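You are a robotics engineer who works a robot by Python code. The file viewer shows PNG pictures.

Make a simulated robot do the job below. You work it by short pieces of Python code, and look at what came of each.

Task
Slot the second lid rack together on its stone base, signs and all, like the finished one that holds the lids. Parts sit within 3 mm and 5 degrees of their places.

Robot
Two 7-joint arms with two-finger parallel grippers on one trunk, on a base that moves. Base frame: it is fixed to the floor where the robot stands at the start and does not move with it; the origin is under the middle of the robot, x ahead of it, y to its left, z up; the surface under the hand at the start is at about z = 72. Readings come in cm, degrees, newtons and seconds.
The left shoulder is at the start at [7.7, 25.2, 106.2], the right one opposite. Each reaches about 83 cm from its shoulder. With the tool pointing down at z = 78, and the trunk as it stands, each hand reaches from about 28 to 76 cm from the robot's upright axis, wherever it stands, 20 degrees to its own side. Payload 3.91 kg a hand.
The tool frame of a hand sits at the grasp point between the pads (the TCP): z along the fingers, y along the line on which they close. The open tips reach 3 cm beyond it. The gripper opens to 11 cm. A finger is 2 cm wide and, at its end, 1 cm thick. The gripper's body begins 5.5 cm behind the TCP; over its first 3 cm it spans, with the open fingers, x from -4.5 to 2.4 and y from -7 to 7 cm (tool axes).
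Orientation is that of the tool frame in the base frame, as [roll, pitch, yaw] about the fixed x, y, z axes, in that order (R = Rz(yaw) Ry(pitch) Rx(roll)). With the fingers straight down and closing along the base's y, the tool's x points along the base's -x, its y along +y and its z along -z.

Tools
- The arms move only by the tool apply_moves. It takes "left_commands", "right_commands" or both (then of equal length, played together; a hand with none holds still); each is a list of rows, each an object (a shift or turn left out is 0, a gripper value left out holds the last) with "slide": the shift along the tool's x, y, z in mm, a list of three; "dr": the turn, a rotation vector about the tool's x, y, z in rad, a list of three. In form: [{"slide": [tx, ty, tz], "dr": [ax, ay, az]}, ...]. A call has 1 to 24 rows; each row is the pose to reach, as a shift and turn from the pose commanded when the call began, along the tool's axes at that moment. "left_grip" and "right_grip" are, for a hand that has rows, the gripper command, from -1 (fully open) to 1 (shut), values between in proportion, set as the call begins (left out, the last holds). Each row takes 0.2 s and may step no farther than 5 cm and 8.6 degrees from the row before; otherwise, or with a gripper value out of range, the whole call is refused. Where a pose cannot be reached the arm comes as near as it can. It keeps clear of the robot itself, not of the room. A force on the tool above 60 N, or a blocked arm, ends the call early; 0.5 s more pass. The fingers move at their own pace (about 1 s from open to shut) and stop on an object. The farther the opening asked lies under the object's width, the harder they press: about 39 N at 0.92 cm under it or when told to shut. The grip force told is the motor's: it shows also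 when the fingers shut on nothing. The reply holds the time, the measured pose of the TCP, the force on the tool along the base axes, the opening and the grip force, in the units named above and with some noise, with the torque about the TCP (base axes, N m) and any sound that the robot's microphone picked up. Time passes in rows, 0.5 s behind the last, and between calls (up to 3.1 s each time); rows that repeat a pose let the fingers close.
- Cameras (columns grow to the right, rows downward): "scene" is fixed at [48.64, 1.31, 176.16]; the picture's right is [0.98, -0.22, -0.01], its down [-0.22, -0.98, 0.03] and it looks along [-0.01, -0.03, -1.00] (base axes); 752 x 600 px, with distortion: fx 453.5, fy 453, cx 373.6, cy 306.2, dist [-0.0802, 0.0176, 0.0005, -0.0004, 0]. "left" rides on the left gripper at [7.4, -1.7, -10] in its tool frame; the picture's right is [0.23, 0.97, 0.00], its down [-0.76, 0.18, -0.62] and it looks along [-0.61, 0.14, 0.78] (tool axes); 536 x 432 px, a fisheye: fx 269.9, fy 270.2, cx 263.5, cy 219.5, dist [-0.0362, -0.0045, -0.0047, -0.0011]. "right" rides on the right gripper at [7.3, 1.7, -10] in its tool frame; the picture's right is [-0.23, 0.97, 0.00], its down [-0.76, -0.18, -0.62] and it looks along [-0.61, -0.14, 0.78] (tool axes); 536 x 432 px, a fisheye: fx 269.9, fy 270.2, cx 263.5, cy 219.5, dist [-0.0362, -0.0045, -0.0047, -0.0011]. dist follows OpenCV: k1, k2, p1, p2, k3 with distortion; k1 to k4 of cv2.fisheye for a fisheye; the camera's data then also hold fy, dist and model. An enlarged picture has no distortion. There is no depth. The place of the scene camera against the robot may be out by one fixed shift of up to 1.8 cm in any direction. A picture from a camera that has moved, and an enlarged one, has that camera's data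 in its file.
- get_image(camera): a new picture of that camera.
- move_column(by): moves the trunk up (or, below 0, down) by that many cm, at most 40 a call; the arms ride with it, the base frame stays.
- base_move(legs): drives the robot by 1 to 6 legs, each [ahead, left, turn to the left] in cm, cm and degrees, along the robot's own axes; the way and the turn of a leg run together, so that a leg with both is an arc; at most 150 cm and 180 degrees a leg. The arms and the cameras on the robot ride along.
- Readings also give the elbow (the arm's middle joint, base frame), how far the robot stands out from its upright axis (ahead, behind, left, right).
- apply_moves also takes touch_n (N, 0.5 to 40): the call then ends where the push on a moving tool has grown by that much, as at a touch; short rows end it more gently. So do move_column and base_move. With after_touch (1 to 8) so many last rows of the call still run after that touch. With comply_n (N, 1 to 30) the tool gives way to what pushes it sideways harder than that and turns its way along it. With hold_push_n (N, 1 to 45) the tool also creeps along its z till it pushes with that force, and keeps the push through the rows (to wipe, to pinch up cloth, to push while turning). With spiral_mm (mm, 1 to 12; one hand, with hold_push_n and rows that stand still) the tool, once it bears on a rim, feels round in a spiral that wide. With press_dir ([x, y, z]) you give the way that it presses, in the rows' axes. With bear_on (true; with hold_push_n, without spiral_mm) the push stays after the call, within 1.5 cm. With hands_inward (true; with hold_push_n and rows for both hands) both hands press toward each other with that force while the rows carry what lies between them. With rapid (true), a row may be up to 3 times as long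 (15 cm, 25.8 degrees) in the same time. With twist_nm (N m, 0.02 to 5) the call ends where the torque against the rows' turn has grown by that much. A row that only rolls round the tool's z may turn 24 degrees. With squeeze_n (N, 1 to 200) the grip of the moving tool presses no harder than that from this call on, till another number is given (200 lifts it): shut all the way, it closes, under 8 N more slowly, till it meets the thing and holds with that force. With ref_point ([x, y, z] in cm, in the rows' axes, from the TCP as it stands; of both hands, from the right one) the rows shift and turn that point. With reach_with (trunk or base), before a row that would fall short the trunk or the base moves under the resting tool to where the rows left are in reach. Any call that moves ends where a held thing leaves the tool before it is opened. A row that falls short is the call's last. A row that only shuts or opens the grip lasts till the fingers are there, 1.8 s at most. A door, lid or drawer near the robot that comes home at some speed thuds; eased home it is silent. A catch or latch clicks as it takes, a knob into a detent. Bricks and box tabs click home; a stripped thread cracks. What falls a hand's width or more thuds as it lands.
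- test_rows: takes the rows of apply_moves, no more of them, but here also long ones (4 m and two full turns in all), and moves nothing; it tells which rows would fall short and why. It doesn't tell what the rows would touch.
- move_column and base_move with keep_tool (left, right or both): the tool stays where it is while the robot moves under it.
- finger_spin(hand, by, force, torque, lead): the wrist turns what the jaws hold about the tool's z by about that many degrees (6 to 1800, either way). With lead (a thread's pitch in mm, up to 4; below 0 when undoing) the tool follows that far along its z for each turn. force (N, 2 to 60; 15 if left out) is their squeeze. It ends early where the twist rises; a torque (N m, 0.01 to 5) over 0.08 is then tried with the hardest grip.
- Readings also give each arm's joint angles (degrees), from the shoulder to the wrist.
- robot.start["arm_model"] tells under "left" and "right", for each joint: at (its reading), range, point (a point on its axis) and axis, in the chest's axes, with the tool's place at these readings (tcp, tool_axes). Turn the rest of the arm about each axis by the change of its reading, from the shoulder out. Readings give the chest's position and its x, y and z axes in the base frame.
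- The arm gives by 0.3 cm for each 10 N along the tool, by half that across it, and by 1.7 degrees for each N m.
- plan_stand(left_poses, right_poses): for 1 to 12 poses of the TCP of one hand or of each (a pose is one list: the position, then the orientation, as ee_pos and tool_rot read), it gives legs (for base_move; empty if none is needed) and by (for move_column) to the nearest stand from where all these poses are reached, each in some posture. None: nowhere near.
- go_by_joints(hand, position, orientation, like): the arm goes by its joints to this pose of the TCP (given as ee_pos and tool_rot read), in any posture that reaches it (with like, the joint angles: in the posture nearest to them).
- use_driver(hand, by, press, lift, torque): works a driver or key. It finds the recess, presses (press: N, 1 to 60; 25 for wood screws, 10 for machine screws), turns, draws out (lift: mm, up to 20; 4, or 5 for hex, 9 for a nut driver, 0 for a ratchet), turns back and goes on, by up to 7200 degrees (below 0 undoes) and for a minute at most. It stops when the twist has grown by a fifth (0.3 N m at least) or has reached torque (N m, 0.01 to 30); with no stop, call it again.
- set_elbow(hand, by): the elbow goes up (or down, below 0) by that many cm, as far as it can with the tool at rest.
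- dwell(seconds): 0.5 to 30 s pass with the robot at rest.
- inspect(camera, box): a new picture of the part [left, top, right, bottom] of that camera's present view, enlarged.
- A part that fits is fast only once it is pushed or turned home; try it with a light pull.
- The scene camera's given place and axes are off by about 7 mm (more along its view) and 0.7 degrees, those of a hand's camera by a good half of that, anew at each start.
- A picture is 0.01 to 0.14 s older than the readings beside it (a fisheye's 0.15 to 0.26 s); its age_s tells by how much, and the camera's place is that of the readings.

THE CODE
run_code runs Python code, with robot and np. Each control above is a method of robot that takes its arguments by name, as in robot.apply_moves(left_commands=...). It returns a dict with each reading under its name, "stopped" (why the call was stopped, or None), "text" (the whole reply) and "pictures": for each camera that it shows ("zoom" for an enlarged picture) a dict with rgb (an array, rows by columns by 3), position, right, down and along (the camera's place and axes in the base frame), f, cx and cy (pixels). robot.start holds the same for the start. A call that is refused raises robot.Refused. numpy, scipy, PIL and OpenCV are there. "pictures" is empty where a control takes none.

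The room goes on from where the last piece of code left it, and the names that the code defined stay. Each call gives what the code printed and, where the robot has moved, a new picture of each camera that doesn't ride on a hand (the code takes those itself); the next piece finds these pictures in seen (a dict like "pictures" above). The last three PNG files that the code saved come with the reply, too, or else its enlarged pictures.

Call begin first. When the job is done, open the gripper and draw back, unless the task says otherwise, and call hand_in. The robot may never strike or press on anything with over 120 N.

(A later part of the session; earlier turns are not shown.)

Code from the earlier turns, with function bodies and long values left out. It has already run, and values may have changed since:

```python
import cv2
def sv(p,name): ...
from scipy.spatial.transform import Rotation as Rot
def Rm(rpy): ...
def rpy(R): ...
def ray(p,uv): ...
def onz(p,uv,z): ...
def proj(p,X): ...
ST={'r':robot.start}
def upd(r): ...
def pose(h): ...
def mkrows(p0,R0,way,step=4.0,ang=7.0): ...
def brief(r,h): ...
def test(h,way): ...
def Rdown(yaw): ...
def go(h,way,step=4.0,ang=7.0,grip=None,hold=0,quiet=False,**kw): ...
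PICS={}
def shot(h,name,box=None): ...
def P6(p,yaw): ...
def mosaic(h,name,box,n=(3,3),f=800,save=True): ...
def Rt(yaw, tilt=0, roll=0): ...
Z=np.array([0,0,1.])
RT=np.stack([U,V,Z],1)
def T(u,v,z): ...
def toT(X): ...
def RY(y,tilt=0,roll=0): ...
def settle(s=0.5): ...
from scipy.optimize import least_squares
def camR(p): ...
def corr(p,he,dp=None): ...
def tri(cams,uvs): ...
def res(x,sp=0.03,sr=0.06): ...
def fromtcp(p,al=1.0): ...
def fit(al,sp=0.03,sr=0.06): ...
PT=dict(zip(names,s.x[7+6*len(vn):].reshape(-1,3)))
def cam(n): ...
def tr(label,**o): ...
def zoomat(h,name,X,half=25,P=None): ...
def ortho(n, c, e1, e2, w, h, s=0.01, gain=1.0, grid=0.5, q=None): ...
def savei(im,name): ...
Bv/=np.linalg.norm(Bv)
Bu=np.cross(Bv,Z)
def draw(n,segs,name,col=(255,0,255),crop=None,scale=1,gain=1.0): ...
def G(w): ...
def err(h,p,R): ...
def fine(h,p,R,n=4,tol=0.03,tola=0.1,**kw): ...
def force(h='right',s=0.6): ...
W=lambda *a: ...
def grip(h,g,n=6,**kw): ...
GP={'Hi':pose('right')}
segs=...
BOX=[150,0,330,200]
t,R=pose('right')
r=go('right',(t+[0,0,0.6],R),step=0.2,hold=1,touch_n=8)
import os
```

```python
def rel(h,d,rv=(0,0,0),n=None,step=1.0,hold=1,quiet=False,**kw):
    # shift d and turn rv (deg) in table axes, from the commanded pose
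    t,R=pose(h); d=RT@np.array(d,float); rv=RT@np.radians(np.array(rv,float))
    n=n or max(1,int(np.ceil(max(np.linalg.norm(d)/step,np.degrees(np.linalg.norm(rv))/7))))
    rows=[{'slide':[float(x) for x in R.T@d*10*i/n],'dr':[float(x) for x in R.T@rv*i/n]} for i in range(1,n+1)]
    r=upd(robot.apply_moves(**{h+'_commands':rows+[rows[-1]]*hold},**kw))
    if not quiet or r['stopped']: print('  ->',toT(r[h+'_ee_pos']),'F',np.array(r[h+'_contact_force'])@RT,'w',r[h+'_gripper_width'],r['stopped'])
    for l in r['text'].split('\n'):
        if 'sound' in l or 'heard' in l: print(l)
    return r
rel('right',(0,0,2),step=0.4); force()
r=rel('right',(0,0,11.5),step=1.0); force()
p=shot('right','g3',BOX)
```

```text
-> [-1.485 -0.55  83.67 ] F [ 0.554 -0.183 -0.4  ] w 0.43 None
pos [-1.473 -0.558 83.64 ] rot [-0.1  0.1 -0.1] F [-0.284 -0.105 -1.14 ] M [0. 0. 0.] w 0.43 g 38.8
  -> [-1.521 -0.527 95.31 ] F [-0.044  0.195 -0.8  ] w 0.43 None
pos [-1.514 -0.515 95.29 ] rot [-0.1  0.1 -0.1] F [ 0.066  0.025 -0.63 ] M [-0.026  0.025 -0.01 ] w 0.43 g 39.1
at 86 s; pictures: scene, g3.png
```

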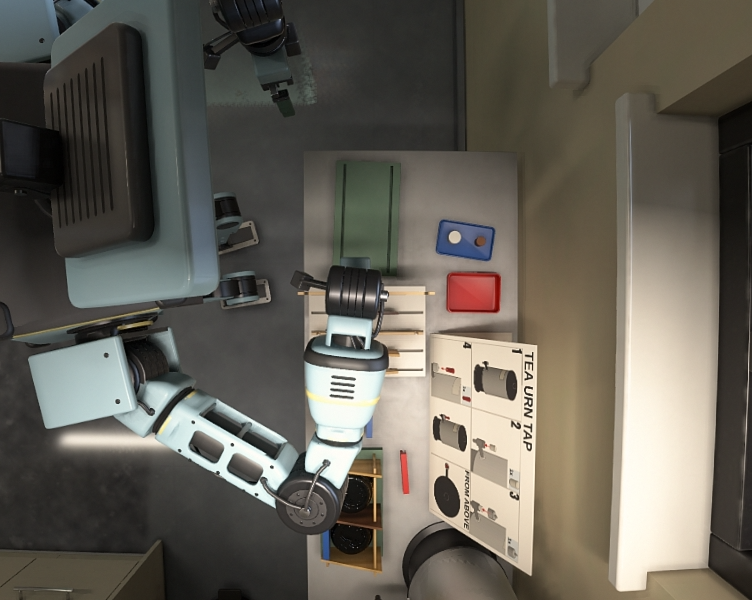

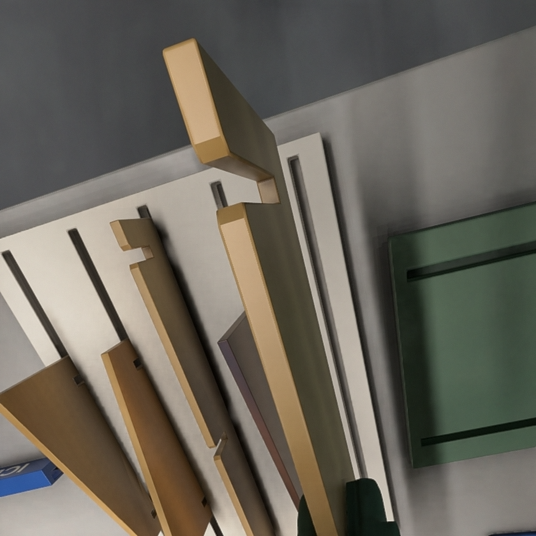

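```python
GF=(PT['Gfl']+PT['Gfr'])/2; GN=(PT['Gnl']+PT['Gnr'])/2; BA=-2.36
tp=GF-1.7*Bv; tp[2]=95.3
r=go('right',[(T(1,12,95.3),RY(10)),(tp,RY(90+BA))],step=2.5,ang=5,hold=1)
tp[2]=84.3
r=go('right',(tp,RY(90+BA)),step=1.5,hold=2); force()
p=mosaic('right','h1',[150,0,360,260],n=(3,4),f=1100)
```

```text
right t 91.2 pos [57.07, 14.48, 95.3] rot [-179.9, 0.0, -105.1] F [0.4, -0.3, -1.0] M [0.0, 0.01, 0.0] w 0.43 g 38.8 stop: None
right t 93.2 pos [57.32, 14.0, 84.12] rot [-180.0, 0.1, -104.6] F [0.4, -0.1, -1.8] M [-0.01, 0.05, 0.01] w 0.43 g 38.9 stop: None
pos [ 5.676 14.298 84.13 ] rot [-0.079 -0.077 88.1  ] F [ 0.225 -0.134 -1.06 ] M [-0.036  0.023  0.02 ] w 0.43 g 38.9
at 94 s; pictures: scene, h1.png
```

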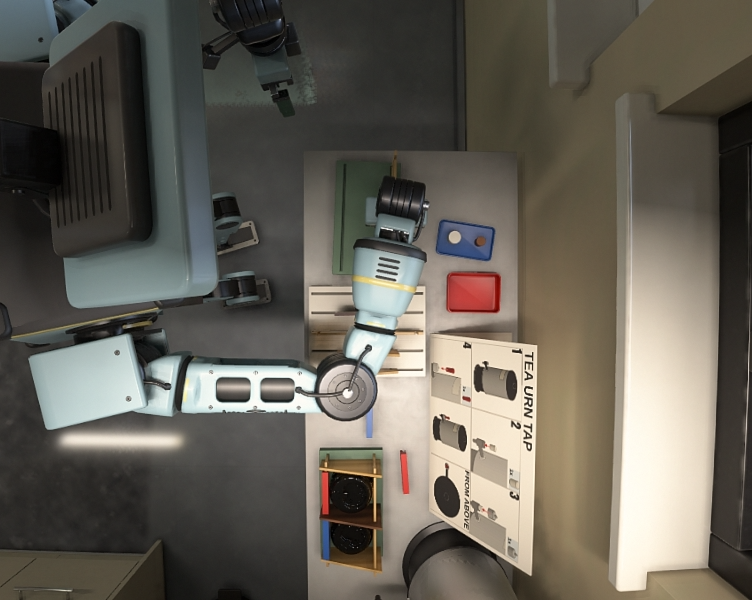

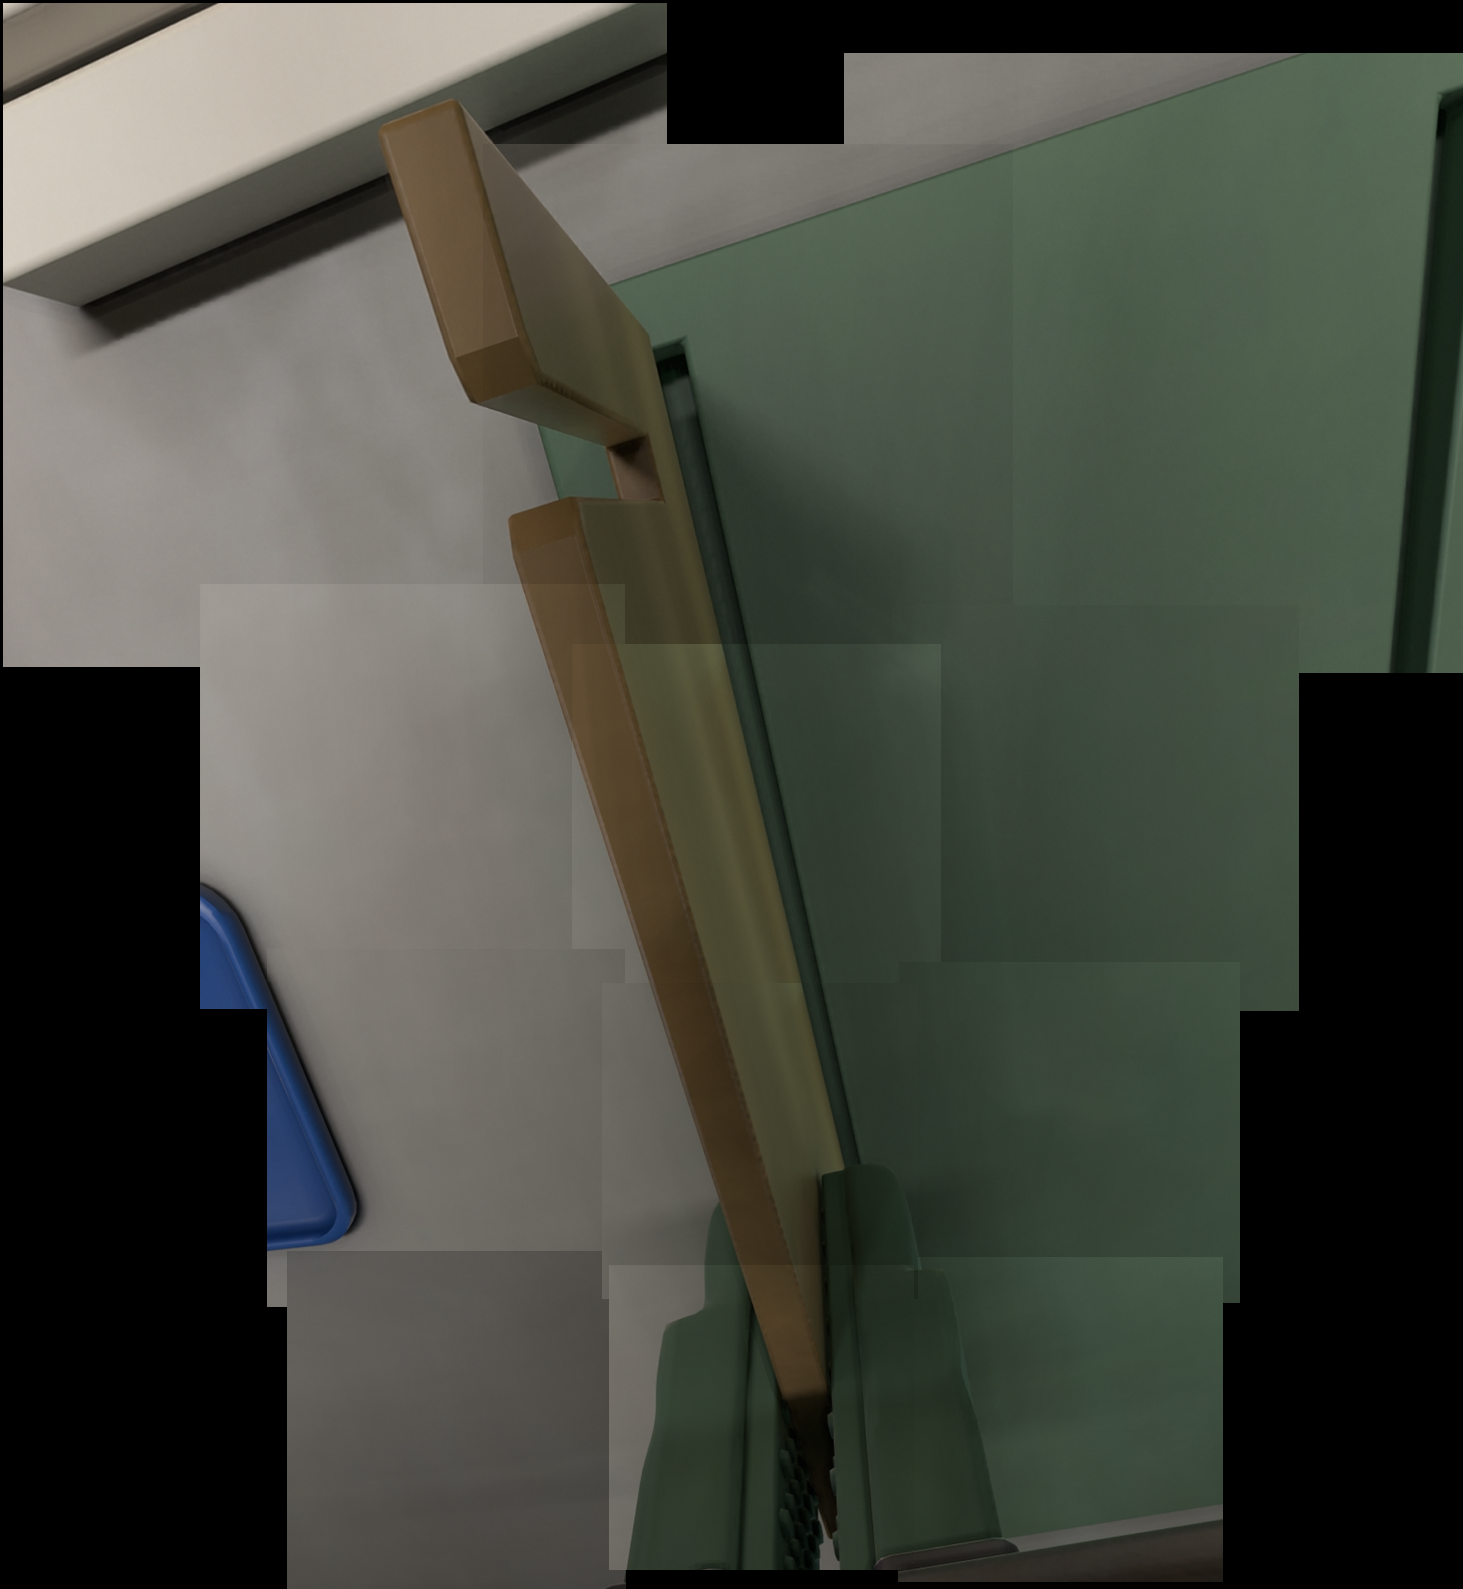

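```python
LW=[(T(-8,42,98),RY(-35,10)),(T(-1,41,84),RY(-78,32))]
test('left',LW)
```

```text
left hand would fall short: row 2 (row 2: joint 7 at its end (1 is at the shoulder); short by 13.1 cm and 40.0 degrees; another posture of the arm reaches the last pose; with reach_with the robot looks for a place from which the rows are in reach)
at 94 s; pictures: scene
```

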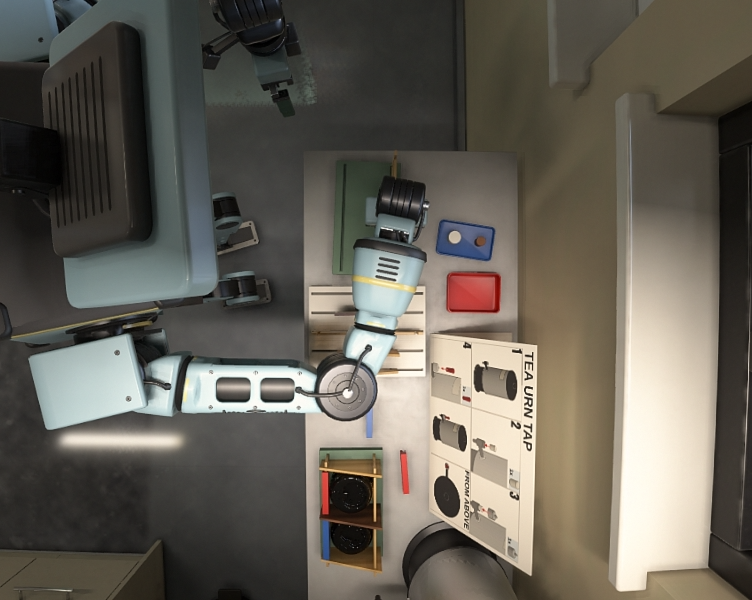

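```python
for yaw,tilt,pos in [(-45,25,T(-5,37,84)),(-55,20,T(-3,38,84)),(-35,25,T(-7,35,84)),(-45,10,T(-3,36,84))]:
    print(yaw,tilt); test('left',[(T(-10,38,98),RY(-10,5)),(pos,RY(yaw,tilt))])
```

```text
-45 25
every row is in reach
-55 20
left hand would fall short: row 2 (row 2: joint 7 at its end (1 is at the shoulder); short by 3.4 cm and 10.0 degrees; another posture of the arm reaches the last pose; with reach_with the robot looks for a place from which the rows are in reach)
-35 25
every row is in reach
-45 10
every row is in reach
at 94 s; pictures: scene
```

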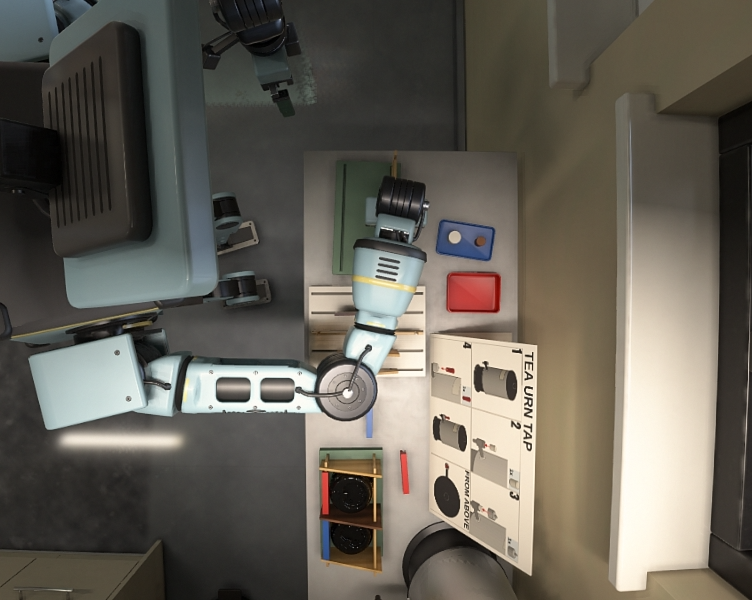

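```python
r=go('left',[(T(-10,39,98),RY(-10,5)),(T(-5,39,84),RY(-44,27))],step=2.5,ang=5,hold=2); force()
p=mosaic('left','l1',[130,90,400,290],n=(3,2),f=900)
```

```text
left t 97.5 pos [52.25, 40.61, 83.86] rot [179.8, 27.0, 123.4] F [0.5, -0.4, 0.0] M [-0.02, 0.0, 0.0] w 11.01 g 0.0 stop: None
pos [ 5.649 14.281 84.17 ] rot [-0.079 -0.077 88.1  ] F [ 0.076  0.12  -0.88 ] M [-0.012  0.008  0.   ] w 0.43 g 39.4
at 98 s; pictures: scene, l1.png
```

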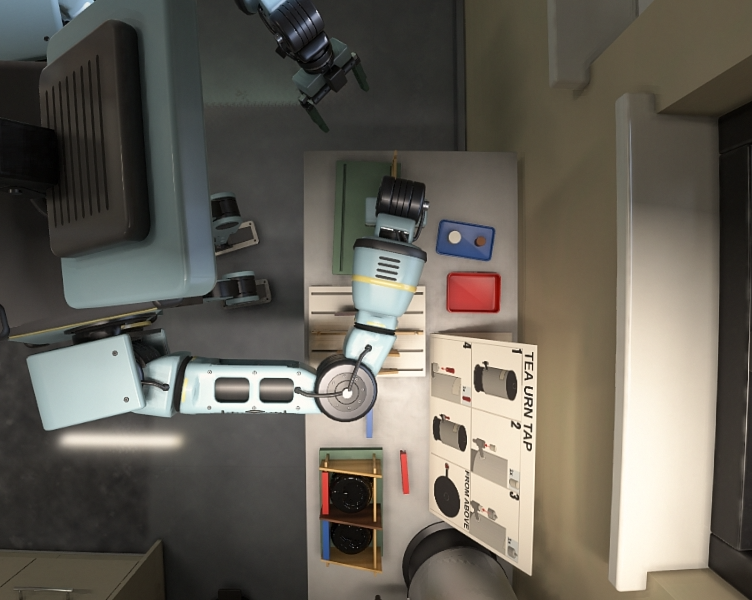

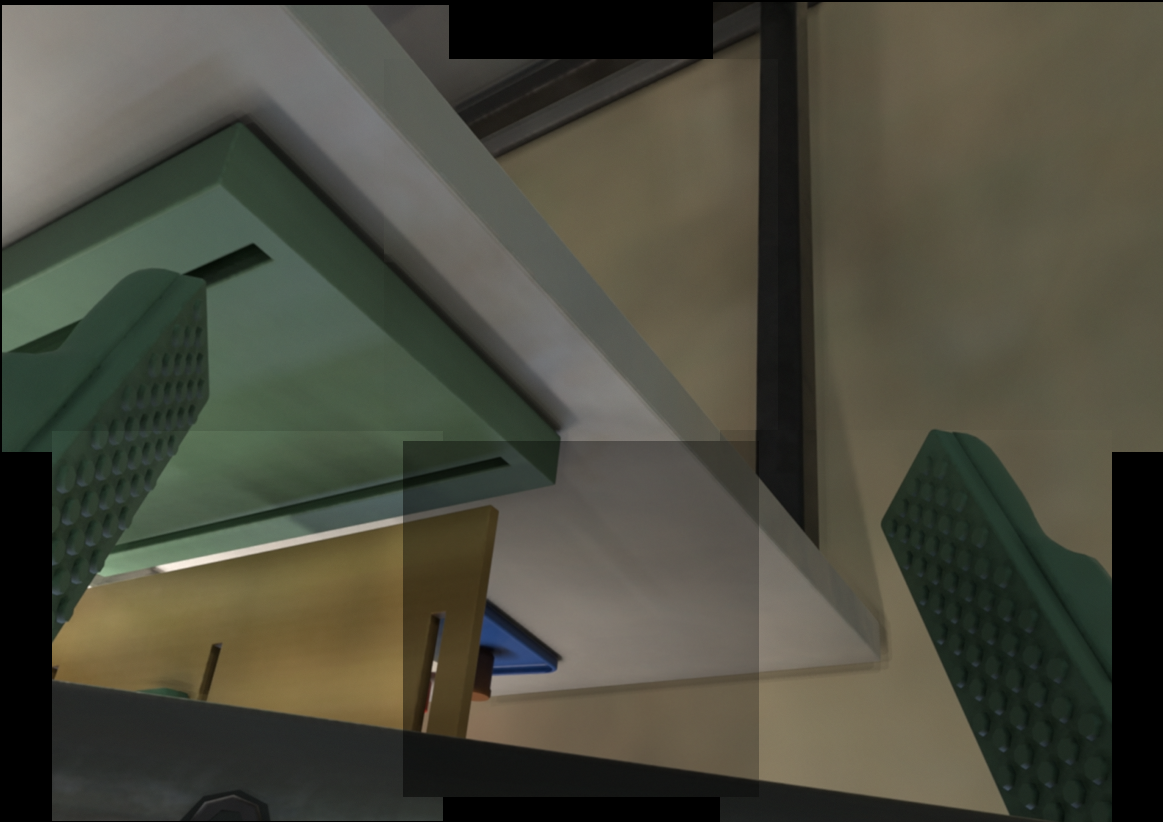

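```python
def pnp(p,pairs,sp=0.5,sr=0.5,he0=np.zeros(6),sig=1.0):
    X=np.array([a for a,b in pairs]); uv=np.array([b for a,b in pairs],float)
    f=lambda x: np.concatenate([(proj(corr(p,x),X)-uv).ravel()/sig,(x[:3]-he0[:3])/sp,(x[3:]-he0[3:])/sr])
    s=least_squares(f,he0); print('pnp',s.x,'rms',np.sqrt(np.mean(s.fun[:-6]**2))); return s.x
dz=np.array([0,0,-2.0])
HL=pnp(PICS['l1'],[(PT['Bnl'],(220,181)),(PT['Bfl'],(555,484)),(PT['Gnl'],(263,251)),(PT['Gfl'],(506,460)),(PT['Bnl']+dz,(240,122)),(PT['Bfl']+dz,(560,435))])
ql=corr(PICS['l1'],HL)
t,R=pose('right')
def onplane(q,uv,p0,n):
    d=ray(q,uv); o=q['position']; return o+d*(((p0-o)@n)/(d@n))[:,None]
X=onplane(ql,[(492,506),(160,572),(320,540),(438,615),(217,645)],t+R[:,1]*0.24,R[:,1]); print('tool',(X-t)@R); print(toT(X))
q=cam('h1'); t,R=PICS['h1']['tcp']
X=onplane(q,[(379,127),(457,99),(518,337),(455,360),(513,555),(581,535),(780,1395),(826,1388)],t+R[:,2]*(-1.53),R[:,2]); print('top in tool',(X-t)@R)
for zb in [8.2,8.3]:
    X=onplane(q,[(650,338),(722,644),(799,980),(843,1165)],t+R[:,2]*zb,R[:,2]); print('bottom in tool',(X-t)@R)
X=onz(q,[(686,336),(697,412),(747,644),(821,980),(860,1160),(1438,92)],73.96); print('groove',np.stack([(X-GF)@Bu,(X-GF)@Bv],1))
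```

```text
pnp [ 0.079  0.018  1.052  0.637 -0.308  0.777] rms 1.0661901794733875
tool [[-13.781   0.24    8.444]
 [  3.241   0.24    8.665]
 [ -6.056   0.24    8.553]
 [-12.288   0.24    4.869]
 [ -1.83    0.24    4.942]]
[[ 5.88  28.062 75.725]
 [ 5.316 11.05  75.504]
 [ 5.624 20.342 75.617]
 [ 5.825 26.57  79.301]
 [ 5.478 16.117 79.227]]
top in tool [[10.109 -0.193 -1.53 ]
 [10.103  0.265 -1.53 ]
 [ 9.149  0.222 -1.53 ]
 [ 9.143 -0.184 -1.53 ]
 [ 8.187 -0.212 -1.53 ]
 [ 8.181  0.257 -1.53 ]
 [ 0.912 -0.242 -1.53 ]
 [ 0.889  0.25  -1.53 ]]
bottom in tool [[10.009  0.309  8.2  ]
 [ 6.764  0.305  8.2  ]
 [ 1.926  0.266  8.2  ]
 [-1.613  0.267  8.2  ]]
bottom in tool [[10.02   0.302  8.3  ]
 [ 6.757  0.298  8.3  ]
 [ 1.893  0.259  8.3  ]
 [-1.665  0.26   8.3  ]]
groove [[ -0.386 -12.01 ]
 [ -0.313 -11.226]
 [ -0.307  -8.427]
 [ -0.325  -3.076]
 [ -0.325   0.71 ]
 [-10.138 -12.01 ]]
at 98 s; pictures: none, as the robot has not moved
```

```python
def st(h='right'):
    t,R=pose(h); return np.concatenate([toT(t),np.degrees(Rot.from_matrix(R@RY(87.82).T).as_rotvec())@RT])
a=st(); print(a)
for d,rv in [((-0.1,0,0),(0,0,0)),((-0.05,0,0),(0,0,0)),((0,0.05,0),(0,0,0)),((0,0,0),(0,0,-0.3)),((0,0,-0.1),(0,0,0)),((0,0,-0.3),(0,0,0)),((0,0,-0.3),(0,0,0)),((0,0,0.5),(0,0,0)),((0,0,-0.5),(0,0,0)),((0,0,0),(0,0,0))]:
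    rel('right',d,rv,n=2,hold=2,quiet=True); b=st(); print(d,rv,'miss',b-a-np.array(d+rv),ST['r']['chest position']); a=b
print(a)
```

```text
[ 5.649 14.281 84.17  -0.004 -0.1    0.28 ]
(-0.1, 0, 0) (0, 0, 0) miss [-0.013  0.046  0.17   0.     0.     0.   ] [8.48, 22.07, 109.63]
(-0.05, 0, 0) (0, 0, 0) miss [0.05 0.   0.   0.   0.   0.  ] [8.47, 22.07, 109.63]
(0, 0.05, 0) (0, 0, 0) miss [-0.069  0.119 -0.17   0.     0.     0.   ] [8.47, 22.07, 109.63]
(0, 0, 0) (0, 0, -0.3) miss [ 0.012 -0.008 -0.03  -0.092  0.204 -0.3  ] [8.47, 22.07, 109.63]
(0, 0, -0.1) (0, 0, 0) miss [-0.056 -0.207  0.16   0.     0.     0.   ] [8.47, 22.07, 109.63]
(0, 0, -0.3) (0, 0, 0) miss [0.021 0.087 0.09  0.    0.    0.   ] [8.47, 22.07, 109.63]
(0, 0, -0.3) (0, 0, 0) miss [ 0.068  0.015 -0.07  -0.004 -0.1    0.   ] [8.47, 22.07, 109.63]
(0, 0, 0.5) (0, 0, 0) miss [ 0.027 -0.076 -0.11   0.004  0.1   -0.   ] [8.48, 22.07, 109.63]
(0, 0, -0.5) (0, 0, 0) miss [-0.062  0.14   0.09  -0.004 -0.1    0.   ] [8.47, 22.07, 109.63]
(0, 0, 0) (0, 0, 0) miss [ 0.     0.     0.01   0.004  0.1   -0.   ] [8.47, 22.07, 109.63]
[ 5.478 14.448 83.61  -0.096  0.104 -0.32 ]
at 107 s; pictures: scene
```

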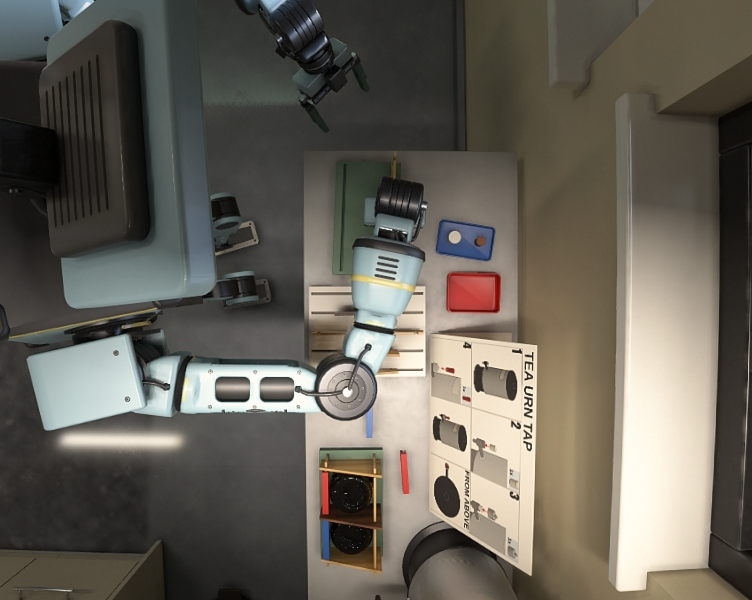

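```python
def track(a,b,uv,half=40,srch=60):
    A=cv2.cvtColor(a,cv2.COLOR_RGB2GRAY).astype(np.float32); B=cv2.cvtColor(b,cv2.COLOR_RGB2GRAY).astype(np.float32)
    x,y=int(uv[0]),int(uv[1]); tpl=A[y-half:y+half,x-half:x+half]
    m=cv2.matchTemplate(B,tpl,cv2.TM_CCOEFF_NORMED); j,i=np.unravel_index(m.argmax(),m.shape)
    fx=lambda l,c,r_:0.5*(l-r_)/(l-2*c+r_)
    return np.array([i+half+fx(*m[j,i-1:i+2]),j+half+fx(*m[j-1:j+2,i])]),m.max()
p=robot.get_image(camera='right')['pictures']['right']; p=dict(p); p['tcp']=pose('right')
uv=proj(cam(p),PT['Gnr'])[0]; print(uv)
BX=[uv[0]-30,max(0,uv[1]-30),uv[0]+30,max(0,uv[1]-30)+60]
p0=shot('right','k0',BX); q0=cam('k0'); u0=np.round(proj(q0,PT['Gnr'])[0]); print(u0)
X0_=onz(q0,u0,73.96)[0]; a0=st(); cmd=np.zeros(3); cp0=toT(p0['position'])
for d in [(0.1,0,0),(0.1,0,0),(0,0.1,0),(0,0.1,0),(-0.1,0,0),(-0.1,0,0),(0,-0.1,0),(0,-0.1,0),(0.03,0,0),(0.03,0,0),(-0.06,0,0)]:
    rel('right',d,n=2,hold=2,quiet=True); cmd+=d
    p=shot('right','k1',BX); u1,c=track(p0['rgb'],p['rgb'],u0)
    print('cmd',cmd[:2],'seen',((X0_-onz(q0,u1,73.96)[0])@RT)[:2],'tcp',(st()-a0),'cam',toT(p['position'])-cp0,round(c,2))
```

```text
[372.187   2.751]
[274. 114.]
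cmd [0.1 0. ] seen [ 0.122 -0.007] tcp [ 0.026 -0.117 -0.05   0.     0.     0.   ] cam [ 0.142 -0.04  -0.03 ] 1.0
cmd [0.2 0. ] seen [ 0.181 -0.019] tcp [ 0.144 -0.183  0.09  -0.004 -0.1    0.   ] cam [ 0.165 -0.004  0.22 ] 1.0
cmd [0.2 0.1] seen [0.217 0.098] tcp [ 0.235  0.002 -0.12   0.     0.     0.   ] cam [ 0.327  0.094 -0.02 ] 1.0
cmd [0.2 0.2] seen [0.225 0.196] tcp [ 0.212  0.15  -0.08  -0.004 -0.1    0.   ] cam [0.337 0.096 0.06 ] 1.0
cmd [0.1 0.2] seen [0.083 0.197] tcp [ 0.035  0.028 -0.02   0.     0.     0.   ] cam [0.152 0.188 0.1  ] 1.0
cmd [0.  0.2] seen [0.01  0.196] tcp [ 0.076  0.253 -0.03  -0.004 -0.1    0.   ] cam [0.141 0.103 0.07 ] 1.0
cmd [0.  0.1] seen [0.014 0.181] tcp [ 0.078  0.243 -0.04   0.     0.     0.   ] cam [0.15  0.106 0.07 ] 1.0
cmd [0. 0.] seen [0.029 0.077] tcp [ 0.044  0.031 -0.02   0.     0.     0.   ] cam [0.162 0.098 0.06 ] 1.0
cmd [0.03 0.  ] seen [ 0.003 -0.029] tcp [-0.044 -0.031 -0.04   0.     0.     0.   ] cam [0.139 0.021 0.01 ] 1.0
cmd [0.06 0.  ] seen [0.118 0.056] tcp [ 0.126 -0.013  0.07  -0.004 -0.1    0.   ] cam [0.035 0.028 0.11 ] 1.0
cmd [0. 0.] seen [0.005 0.018] tcp [-0.014  0.017  0.05  -0.004 -0.1    0.   ] cam [0.063 0.086 0.11 ] 1.0
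at 117 s; pictures: scene, k0.png, k1.png
```

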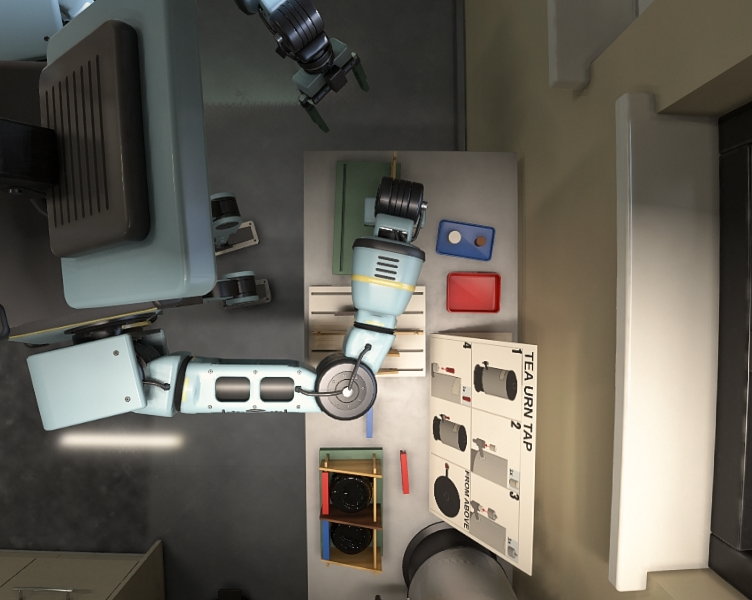

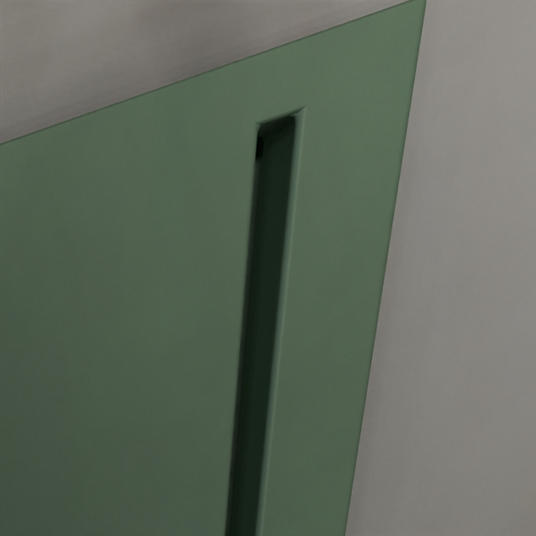

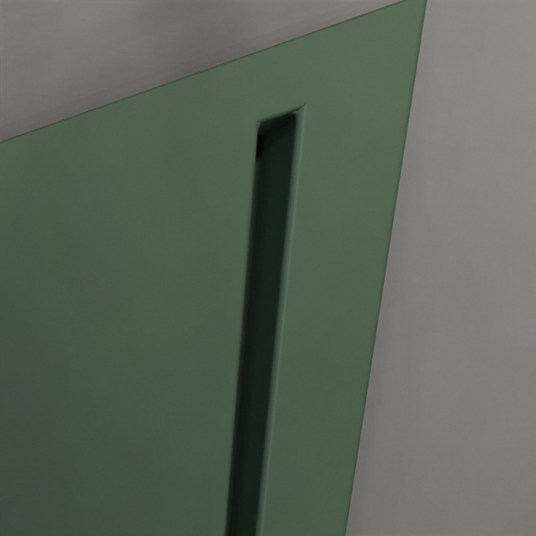

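```python
def strip(n,x0,x1,zpl,yc=0.0,w=3.0,s=0.01,gain=1.6):
    # flat view of plane z=zpl in the hand's heading frame: image right = tool x, image up = tool y
    t,R=PICS[n]['tcp']; ex=R[:,0].copy(); ex[2]=0; ex/=np.linalg.norm(ex); ey=np.cross(ex,Z)
    c=t+R[:,2]*((zpl-t[2])/R[2,2])+ex*(x0+x1)/2+ey*yc
    return ortho(n,c,ex,ey,x1-x0,w,s,gain)
def edge_prof(im,xs,x0,yr,w=3.0,s=0.01,sign=1,hw=25):
    g=cv2.GaussianBlur(im.astype(np.float32).mean(2),(0,0),1.0); out=[]
    for x in xs:
        i=int((x-x0)/s); pr=g[:,i-hw:i+hw].mean(1); y=(len(pr)/2-np.arange(len(pr)))*s
        d=-np.gradient(pr)*sign; ok=(y>yr[0])&(y<yr[1]); j=np.argmax(np.where(ok,d,-1e9))
        k=j+0.5*(d[j-1]-d[j+1])/(d[j-1]-2*d[j]+d[j+1]); out.append((len(pr)/2-k)*s)
    return np.array(out)
rel('right',(0,0,-0.8),step=0.3,hold=2,touch_n=3); force()
def longcheck(n='h2'):
    mosaic('right',n,[195,0,305,200],n=(1,4),f=1300,save=False)
    im=strip(n,-2,12,73.96); xs=np.arange(-0.5,9.6,1.0); e=edge_prof(im,xs,-2,(0.1,0.7))
    c=np.polyfit(xs,e,1); print('groove edge y',e,'fit at x=10,0:',np.polyval(c,[10,0]),'deg',np.degrees(c[0]))
    return im
im=longcheck(); savei(im,'o1')
p=shot('left','l2',[170,150,300,260])
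```

```text
-> [ 5.478 14.448 82.64 ] F [ 0.088 -0.39  -0.7  ] w 0.43 None
pos [ 5.478 14.448 82.66 ] rot [ 0.003  0.156 87.5  ] F [-0.337 -0.096 -0.88 ] M [ 0.031 -0.003  0.   ] w 0.43 g 38.5
groove edge y [0.297 0.297 0.296 0.295 0.294 0.293 0.293 0.296 0.295 0.295 0.295] fit at x=10,0: [0.294 0.296] deg -0.012187766425467976
at 119 s; pictures: scene, o1.png, l2.png
```

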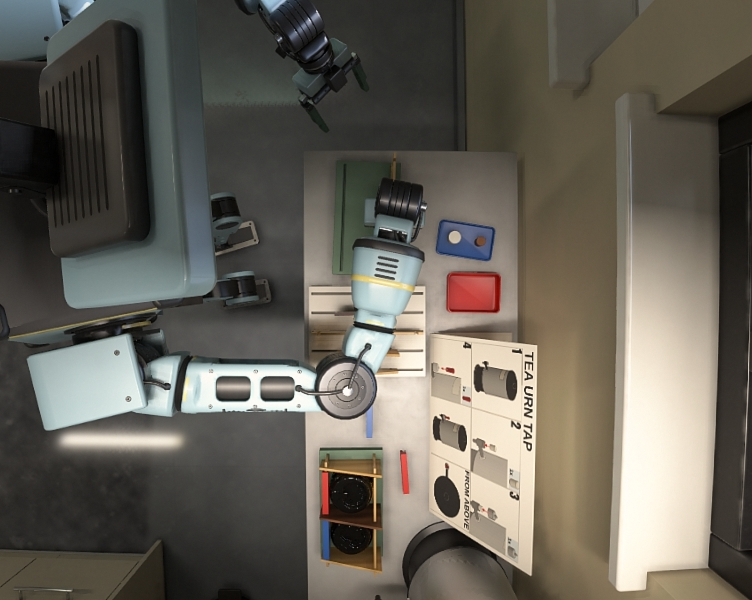

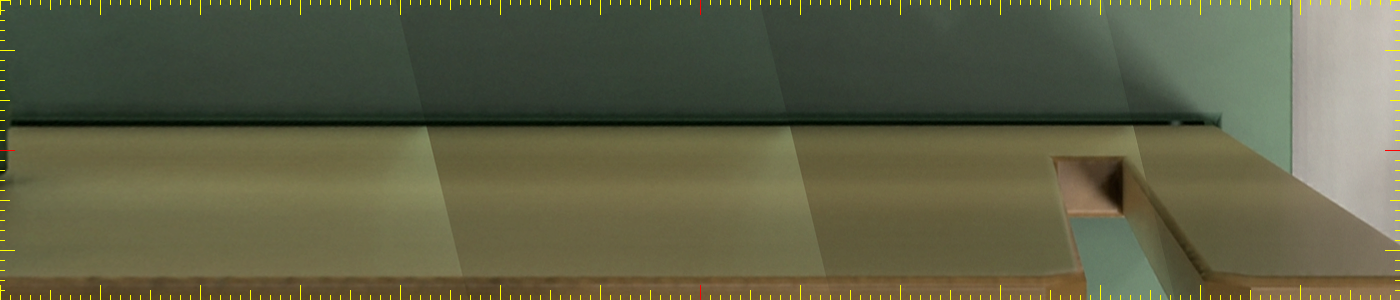

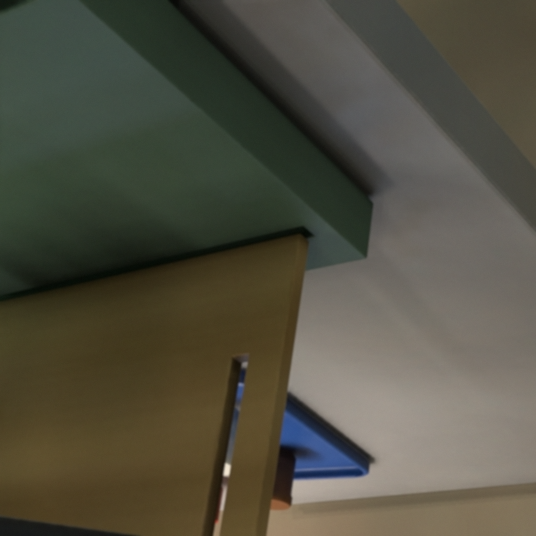

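```python
r=rel('right',(0,0.02,-0.2),n=2,hold=1,touch_n=4)
r=rel('right',(0,0,-1.7),step=0.1,hold=1,touch_n=5); force()
im=longcheck(); savei(im,'o1')
p=shot('left','l2',[170,150,300,260])
```

```text
-> [ 5.506 14.413 82.6  ] F [-0.183 -0.554 -0.6  ] w 0.43 None
  -> [ 5.405 14.452 81.5  ] F [-0.573 -0.642  0.   ] w 0.43 stopped in row 15 (right hand): the force on the tool changed by as much as was asked; the commanded pose now lies on the row's line, as far along as the tool got
pos [ 5.405 14.452 81.5  ] rot [ 0.077 -0.08  87.7  ] F [-0.216 -0.407  0.28 ] M [0.088 0.02  0.03 ] w 0.43 g 39.2
groove edge y [0.218 0.218 0.219 0.22  0.22  0.221 0.222 0.226 0.227 0.228 0.228] fit at x=10,0: [0.229 0.217] deg 0.06602435931960589
at 124 s; pictures: scene, o1.png, l2.png
```

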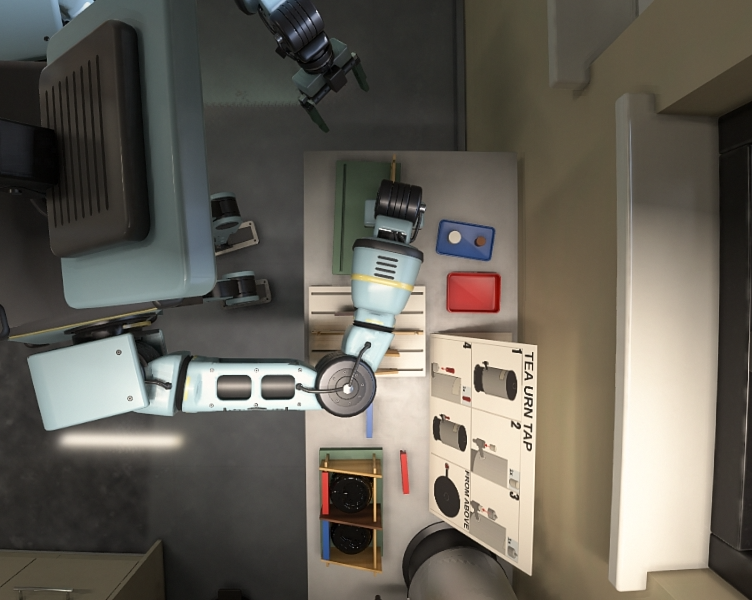

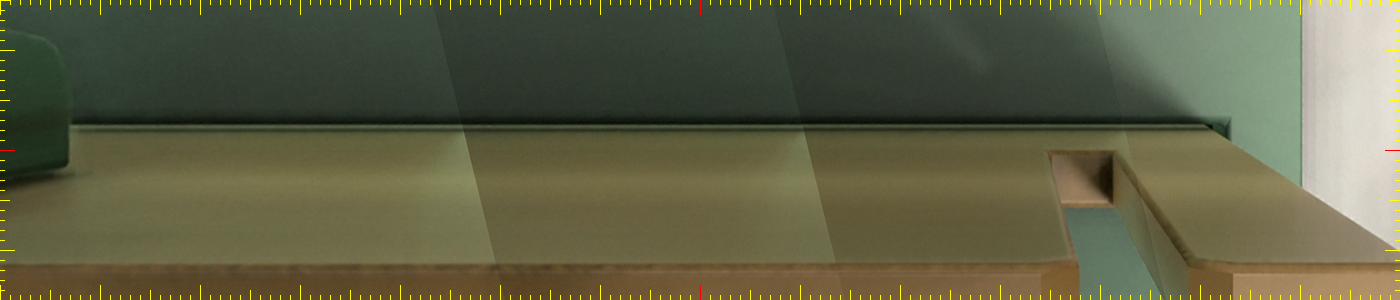

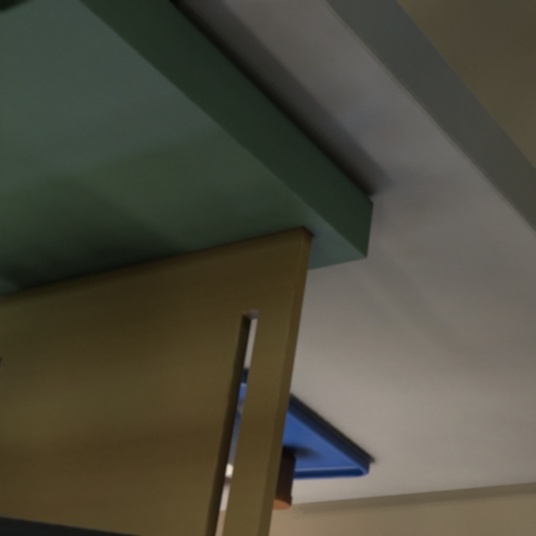

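```python
tr('base nl',m1=(781,289),m2=(412,471))
tr('Hi end near',m1=(826,648),m2=(757,565)); tr('Hi end far',m1=(827,657),m2=(772,564))
tr('Lo end near',m1=(793,374),m2=(444,542)); tr('Lo end far',m1=(793,385),m2=(459,541))
tr('crossL low +v',m1=(758,348),m2=(417,571)); tr('crossL low -v',m1=(747,351),m2=(418,582))
tr('crossL tall +v',m1=(803,694),m2=(813,607)); tr('crossL tall -v',m1=(792,696),m2=(812,621))
tr('dark low +v',m1=(492,429),m2=(456,812)); tr('dark tall +v',m1=(570,762),m2=(790,874))
tr('hot left near',m1=(742,376),m2=(435,599)); tr('hot left far',m1=(745,409),m2=(466,598))
tr('hot right near',m1=(507,433),m2=(471,793)); tr('hot right far',m1=(514,464),m2=(499,792))
im=np.hstack([cv2.resize(PICS['m1']['rgb'][270:470,660:860],None,fx=3,fy=3,interpolation=cv2.INTER_CUBIC),cv2.resize(PICS['m2']['rgb'][440:640,380:580],None,fx=3,fy=3,interpolation=cv2.INTER_CUBIC)]); savei(im,'o1')
```

```text
base nl [-10.632 -36.29   73.678] [0.4 0.4]
Hi end near [  1.609 -37.079  82.819] [1.9 2.5]
Hi end far [  2.069 -37.057  82.86 ] [1.8 2.5]
Lo end near [ -8.855 -37.148  79.067] [0.4 0.4]
Lo end far [ -8.362 -37.166  78.953] [0.8 0.8]
crossL low +v [-10.061 -38.33   78.783] [1.2 1.2]
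crossL low -v [-10.079 -38.751  78.843] [1.6 1.5]
crossL tall +v [  3.336 -38.295  83.524] [1.6 2.1]
crossL tall -v [  3.35  -38.779  83.531] [1.1 1.6]
dark low +v [-10.008 -48.838  80.465] [1.4 1.2]
dark tall +v [  3.402 -48.819  85.149] [1.9 2.3]
hot left near [ -9.425 -39.134  79.544] [1.4 1.3]
hot left far [ -8.231 -39.127  79.687] [2.3 2.3]
hot right near [ -9.407 -48.452  79.644] [0.1 0.1]
hot right far [ -8.149 -48.489  79.662] [0.7 0.6]
at 124 s; pictures: o1.png
```

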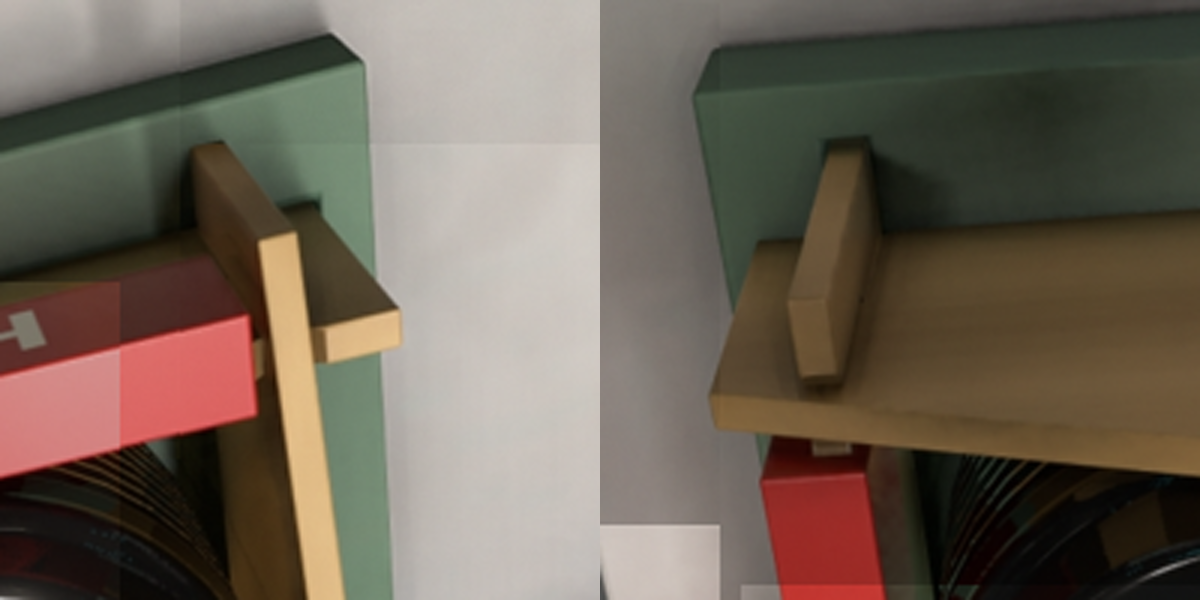

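```python
LB=[170,150,300,260]
a=shot('left','l3',LB)
def press(h,N,n=8,**kw):
    r=upd(robot.apply_moves(**{h+'_commands':[{'slide':[0,0,0],'dr':[0,0,0]}]*n},hold_push_n=N,**kw)); 
    print('  ->',toT(r[h+'_ee_pos']),'F',np.array(r[h+'_contact_force'])@RT,'w',r[h+'_gripper_width'],r['stopped'])
    for l in r['text'].split('\n'):
        if ':' not in l or 'sound' in l or 'heard' in l: print(l)
    return r
r=press('right',15); print(r['text']); force()
b=shot('left','l4',LB)
print(track(a['rgb'],b['rgb'],(250,320),25))
```

```text
-> [ 5.405 14.452 81.5  ] F [-2.343 -3.706 14.1  ] w 0.43 None
time_s: 125.4
left_ee_pos: [52.21, 40.55, 83.92]
left_tool_rot: [179.8, 27.0, 123.4]
left_contact_force: [-0.2, -0.4, 0.8]
left_mean force: [-0.11, -0.06, 0.09]
left_moment: [-0.01, 0.02, -0.02]
left_gripper_width: 11.01
left_grasp_force: 0.0
left_joint angles: [113.3, 56.4, -95.5, 118.4, -102.9, 55.0, -172.3]
left_elbow: [30.94, 73.27, 105.76]
right_ee_pos: [57.09, 14.22, 81.5]
right_tool_rot: [-179.9, 0.1, -105.0]
right_contact_force: [-3.1, -3.1, 14.1]
right_mean force: [-1.87, -2.23, 12.66]
right_moment: [0.03, 0.13, 0.0]
right_gripper_width: 0.43
right_grasp_force: 38.8
right_joint angles: [109.5, 21.4, -88.4, 86.7, 79.7, -86.9, -9.4]
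right_elbow: [41.7, -12.32, 102.43]
right joints allow a turn about the tool's z of: [190.0, -160.0]
trunk travel left (down, up): [-35.1, 16.3]
robot x, y, heading: [2.99, 22.02, 0.2]
stands out: [60.2, 30.7, 58.0, 41.0]
chest position: [8.55, 22.16, 109.67]
chest axes: [[0.8607, 0.0002, -0.5091], [-0.0002, 1.0, 0.0001], [0.5091, 0.0, 0.8607]]
pos [ 5.405 14.452 81.5  ] rot [-0.003 -0.156 87.7  ] F [-1.317 -2.255 13.81 ] M [-0.064  0.149  0.03 ] w 0.43 g 39.0
(array([252.268, 319.941]), np.float32(0.9882894))
at 126 s; pictures: scene, l3.png, l4.png
```

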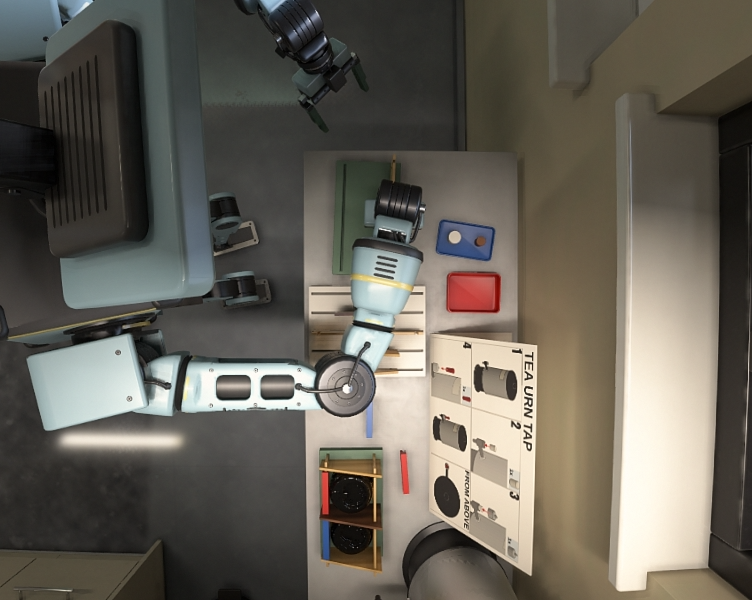

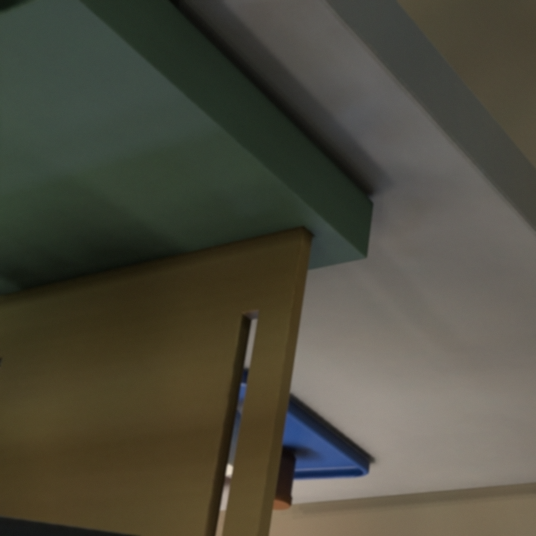

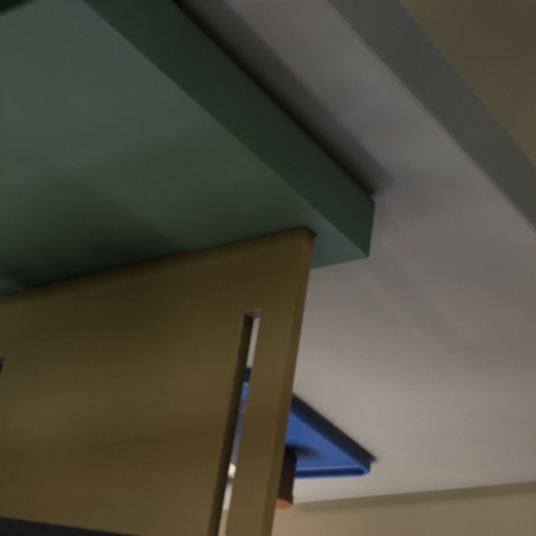

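```python
ql=corr(PICS['l3'],HL); X=onplane(ql,[(243,314),(252,311),(303,229)],GF-0.24*Bu,Bu); print(toT(X))
rel('right',(0,0,0.35),n=2,hold=2); force()
r=grip('right',G(2.6),5); force()
rel('right',(0,0,7),step=1.0,hold=1,touch_n=5)
r=go('right',(T(0,14,95),RY(88)),hold=2); settle()
p=mosaic('right','i1',[120,30,420,260],n=(3,3))
```

```text
[[ 5.767 26.467 76.422]
 [ 5.78  26.776 76.382]
 [ 5.836 28.142 74.024]]
  -> [ 5.415 14.454 81.5  ] F [-1.436 -2.271  7.5  ] w 0.43 None
pos [ 5.415 14.454 81.5  ] rot [-0.003 -0.156 87.7  ] F [-0.636 -1.455  7.9  ] M [0.018 0.055 0.01 ] w 0.43 g 39.1
right t 129.3 pos [57.1, 14.23, 81.51] rot [-180.0, 0.1, -105.0] F [0.2, -0.7, -0.3] M [0.02, 0.0, -0.01] w 2.59 g 0.1 stop: None
pos [ 5.413 14.464 81.51 ] rot [ 0.077 -0.08  87.7  ] F [ 0.159 -0.159 -0.24 ] M [0.008 0.012 0.02 ] w 2.59 g 0.1
  -> [ 5.488 14.491 88.11 ] F [ 0.315 -0.032 -0.9  ] w 2.59 None
right t 134.5 pos [51.51, 15.03, 95.07] rot [-179.8, 0.1, -104.5] F [1.0, 0.4, 0.5] M [-0.01, 0.01, -0.02] w 2.59 g 0.0 stop: None
at 135 s; pictures: scene, i1.png
```

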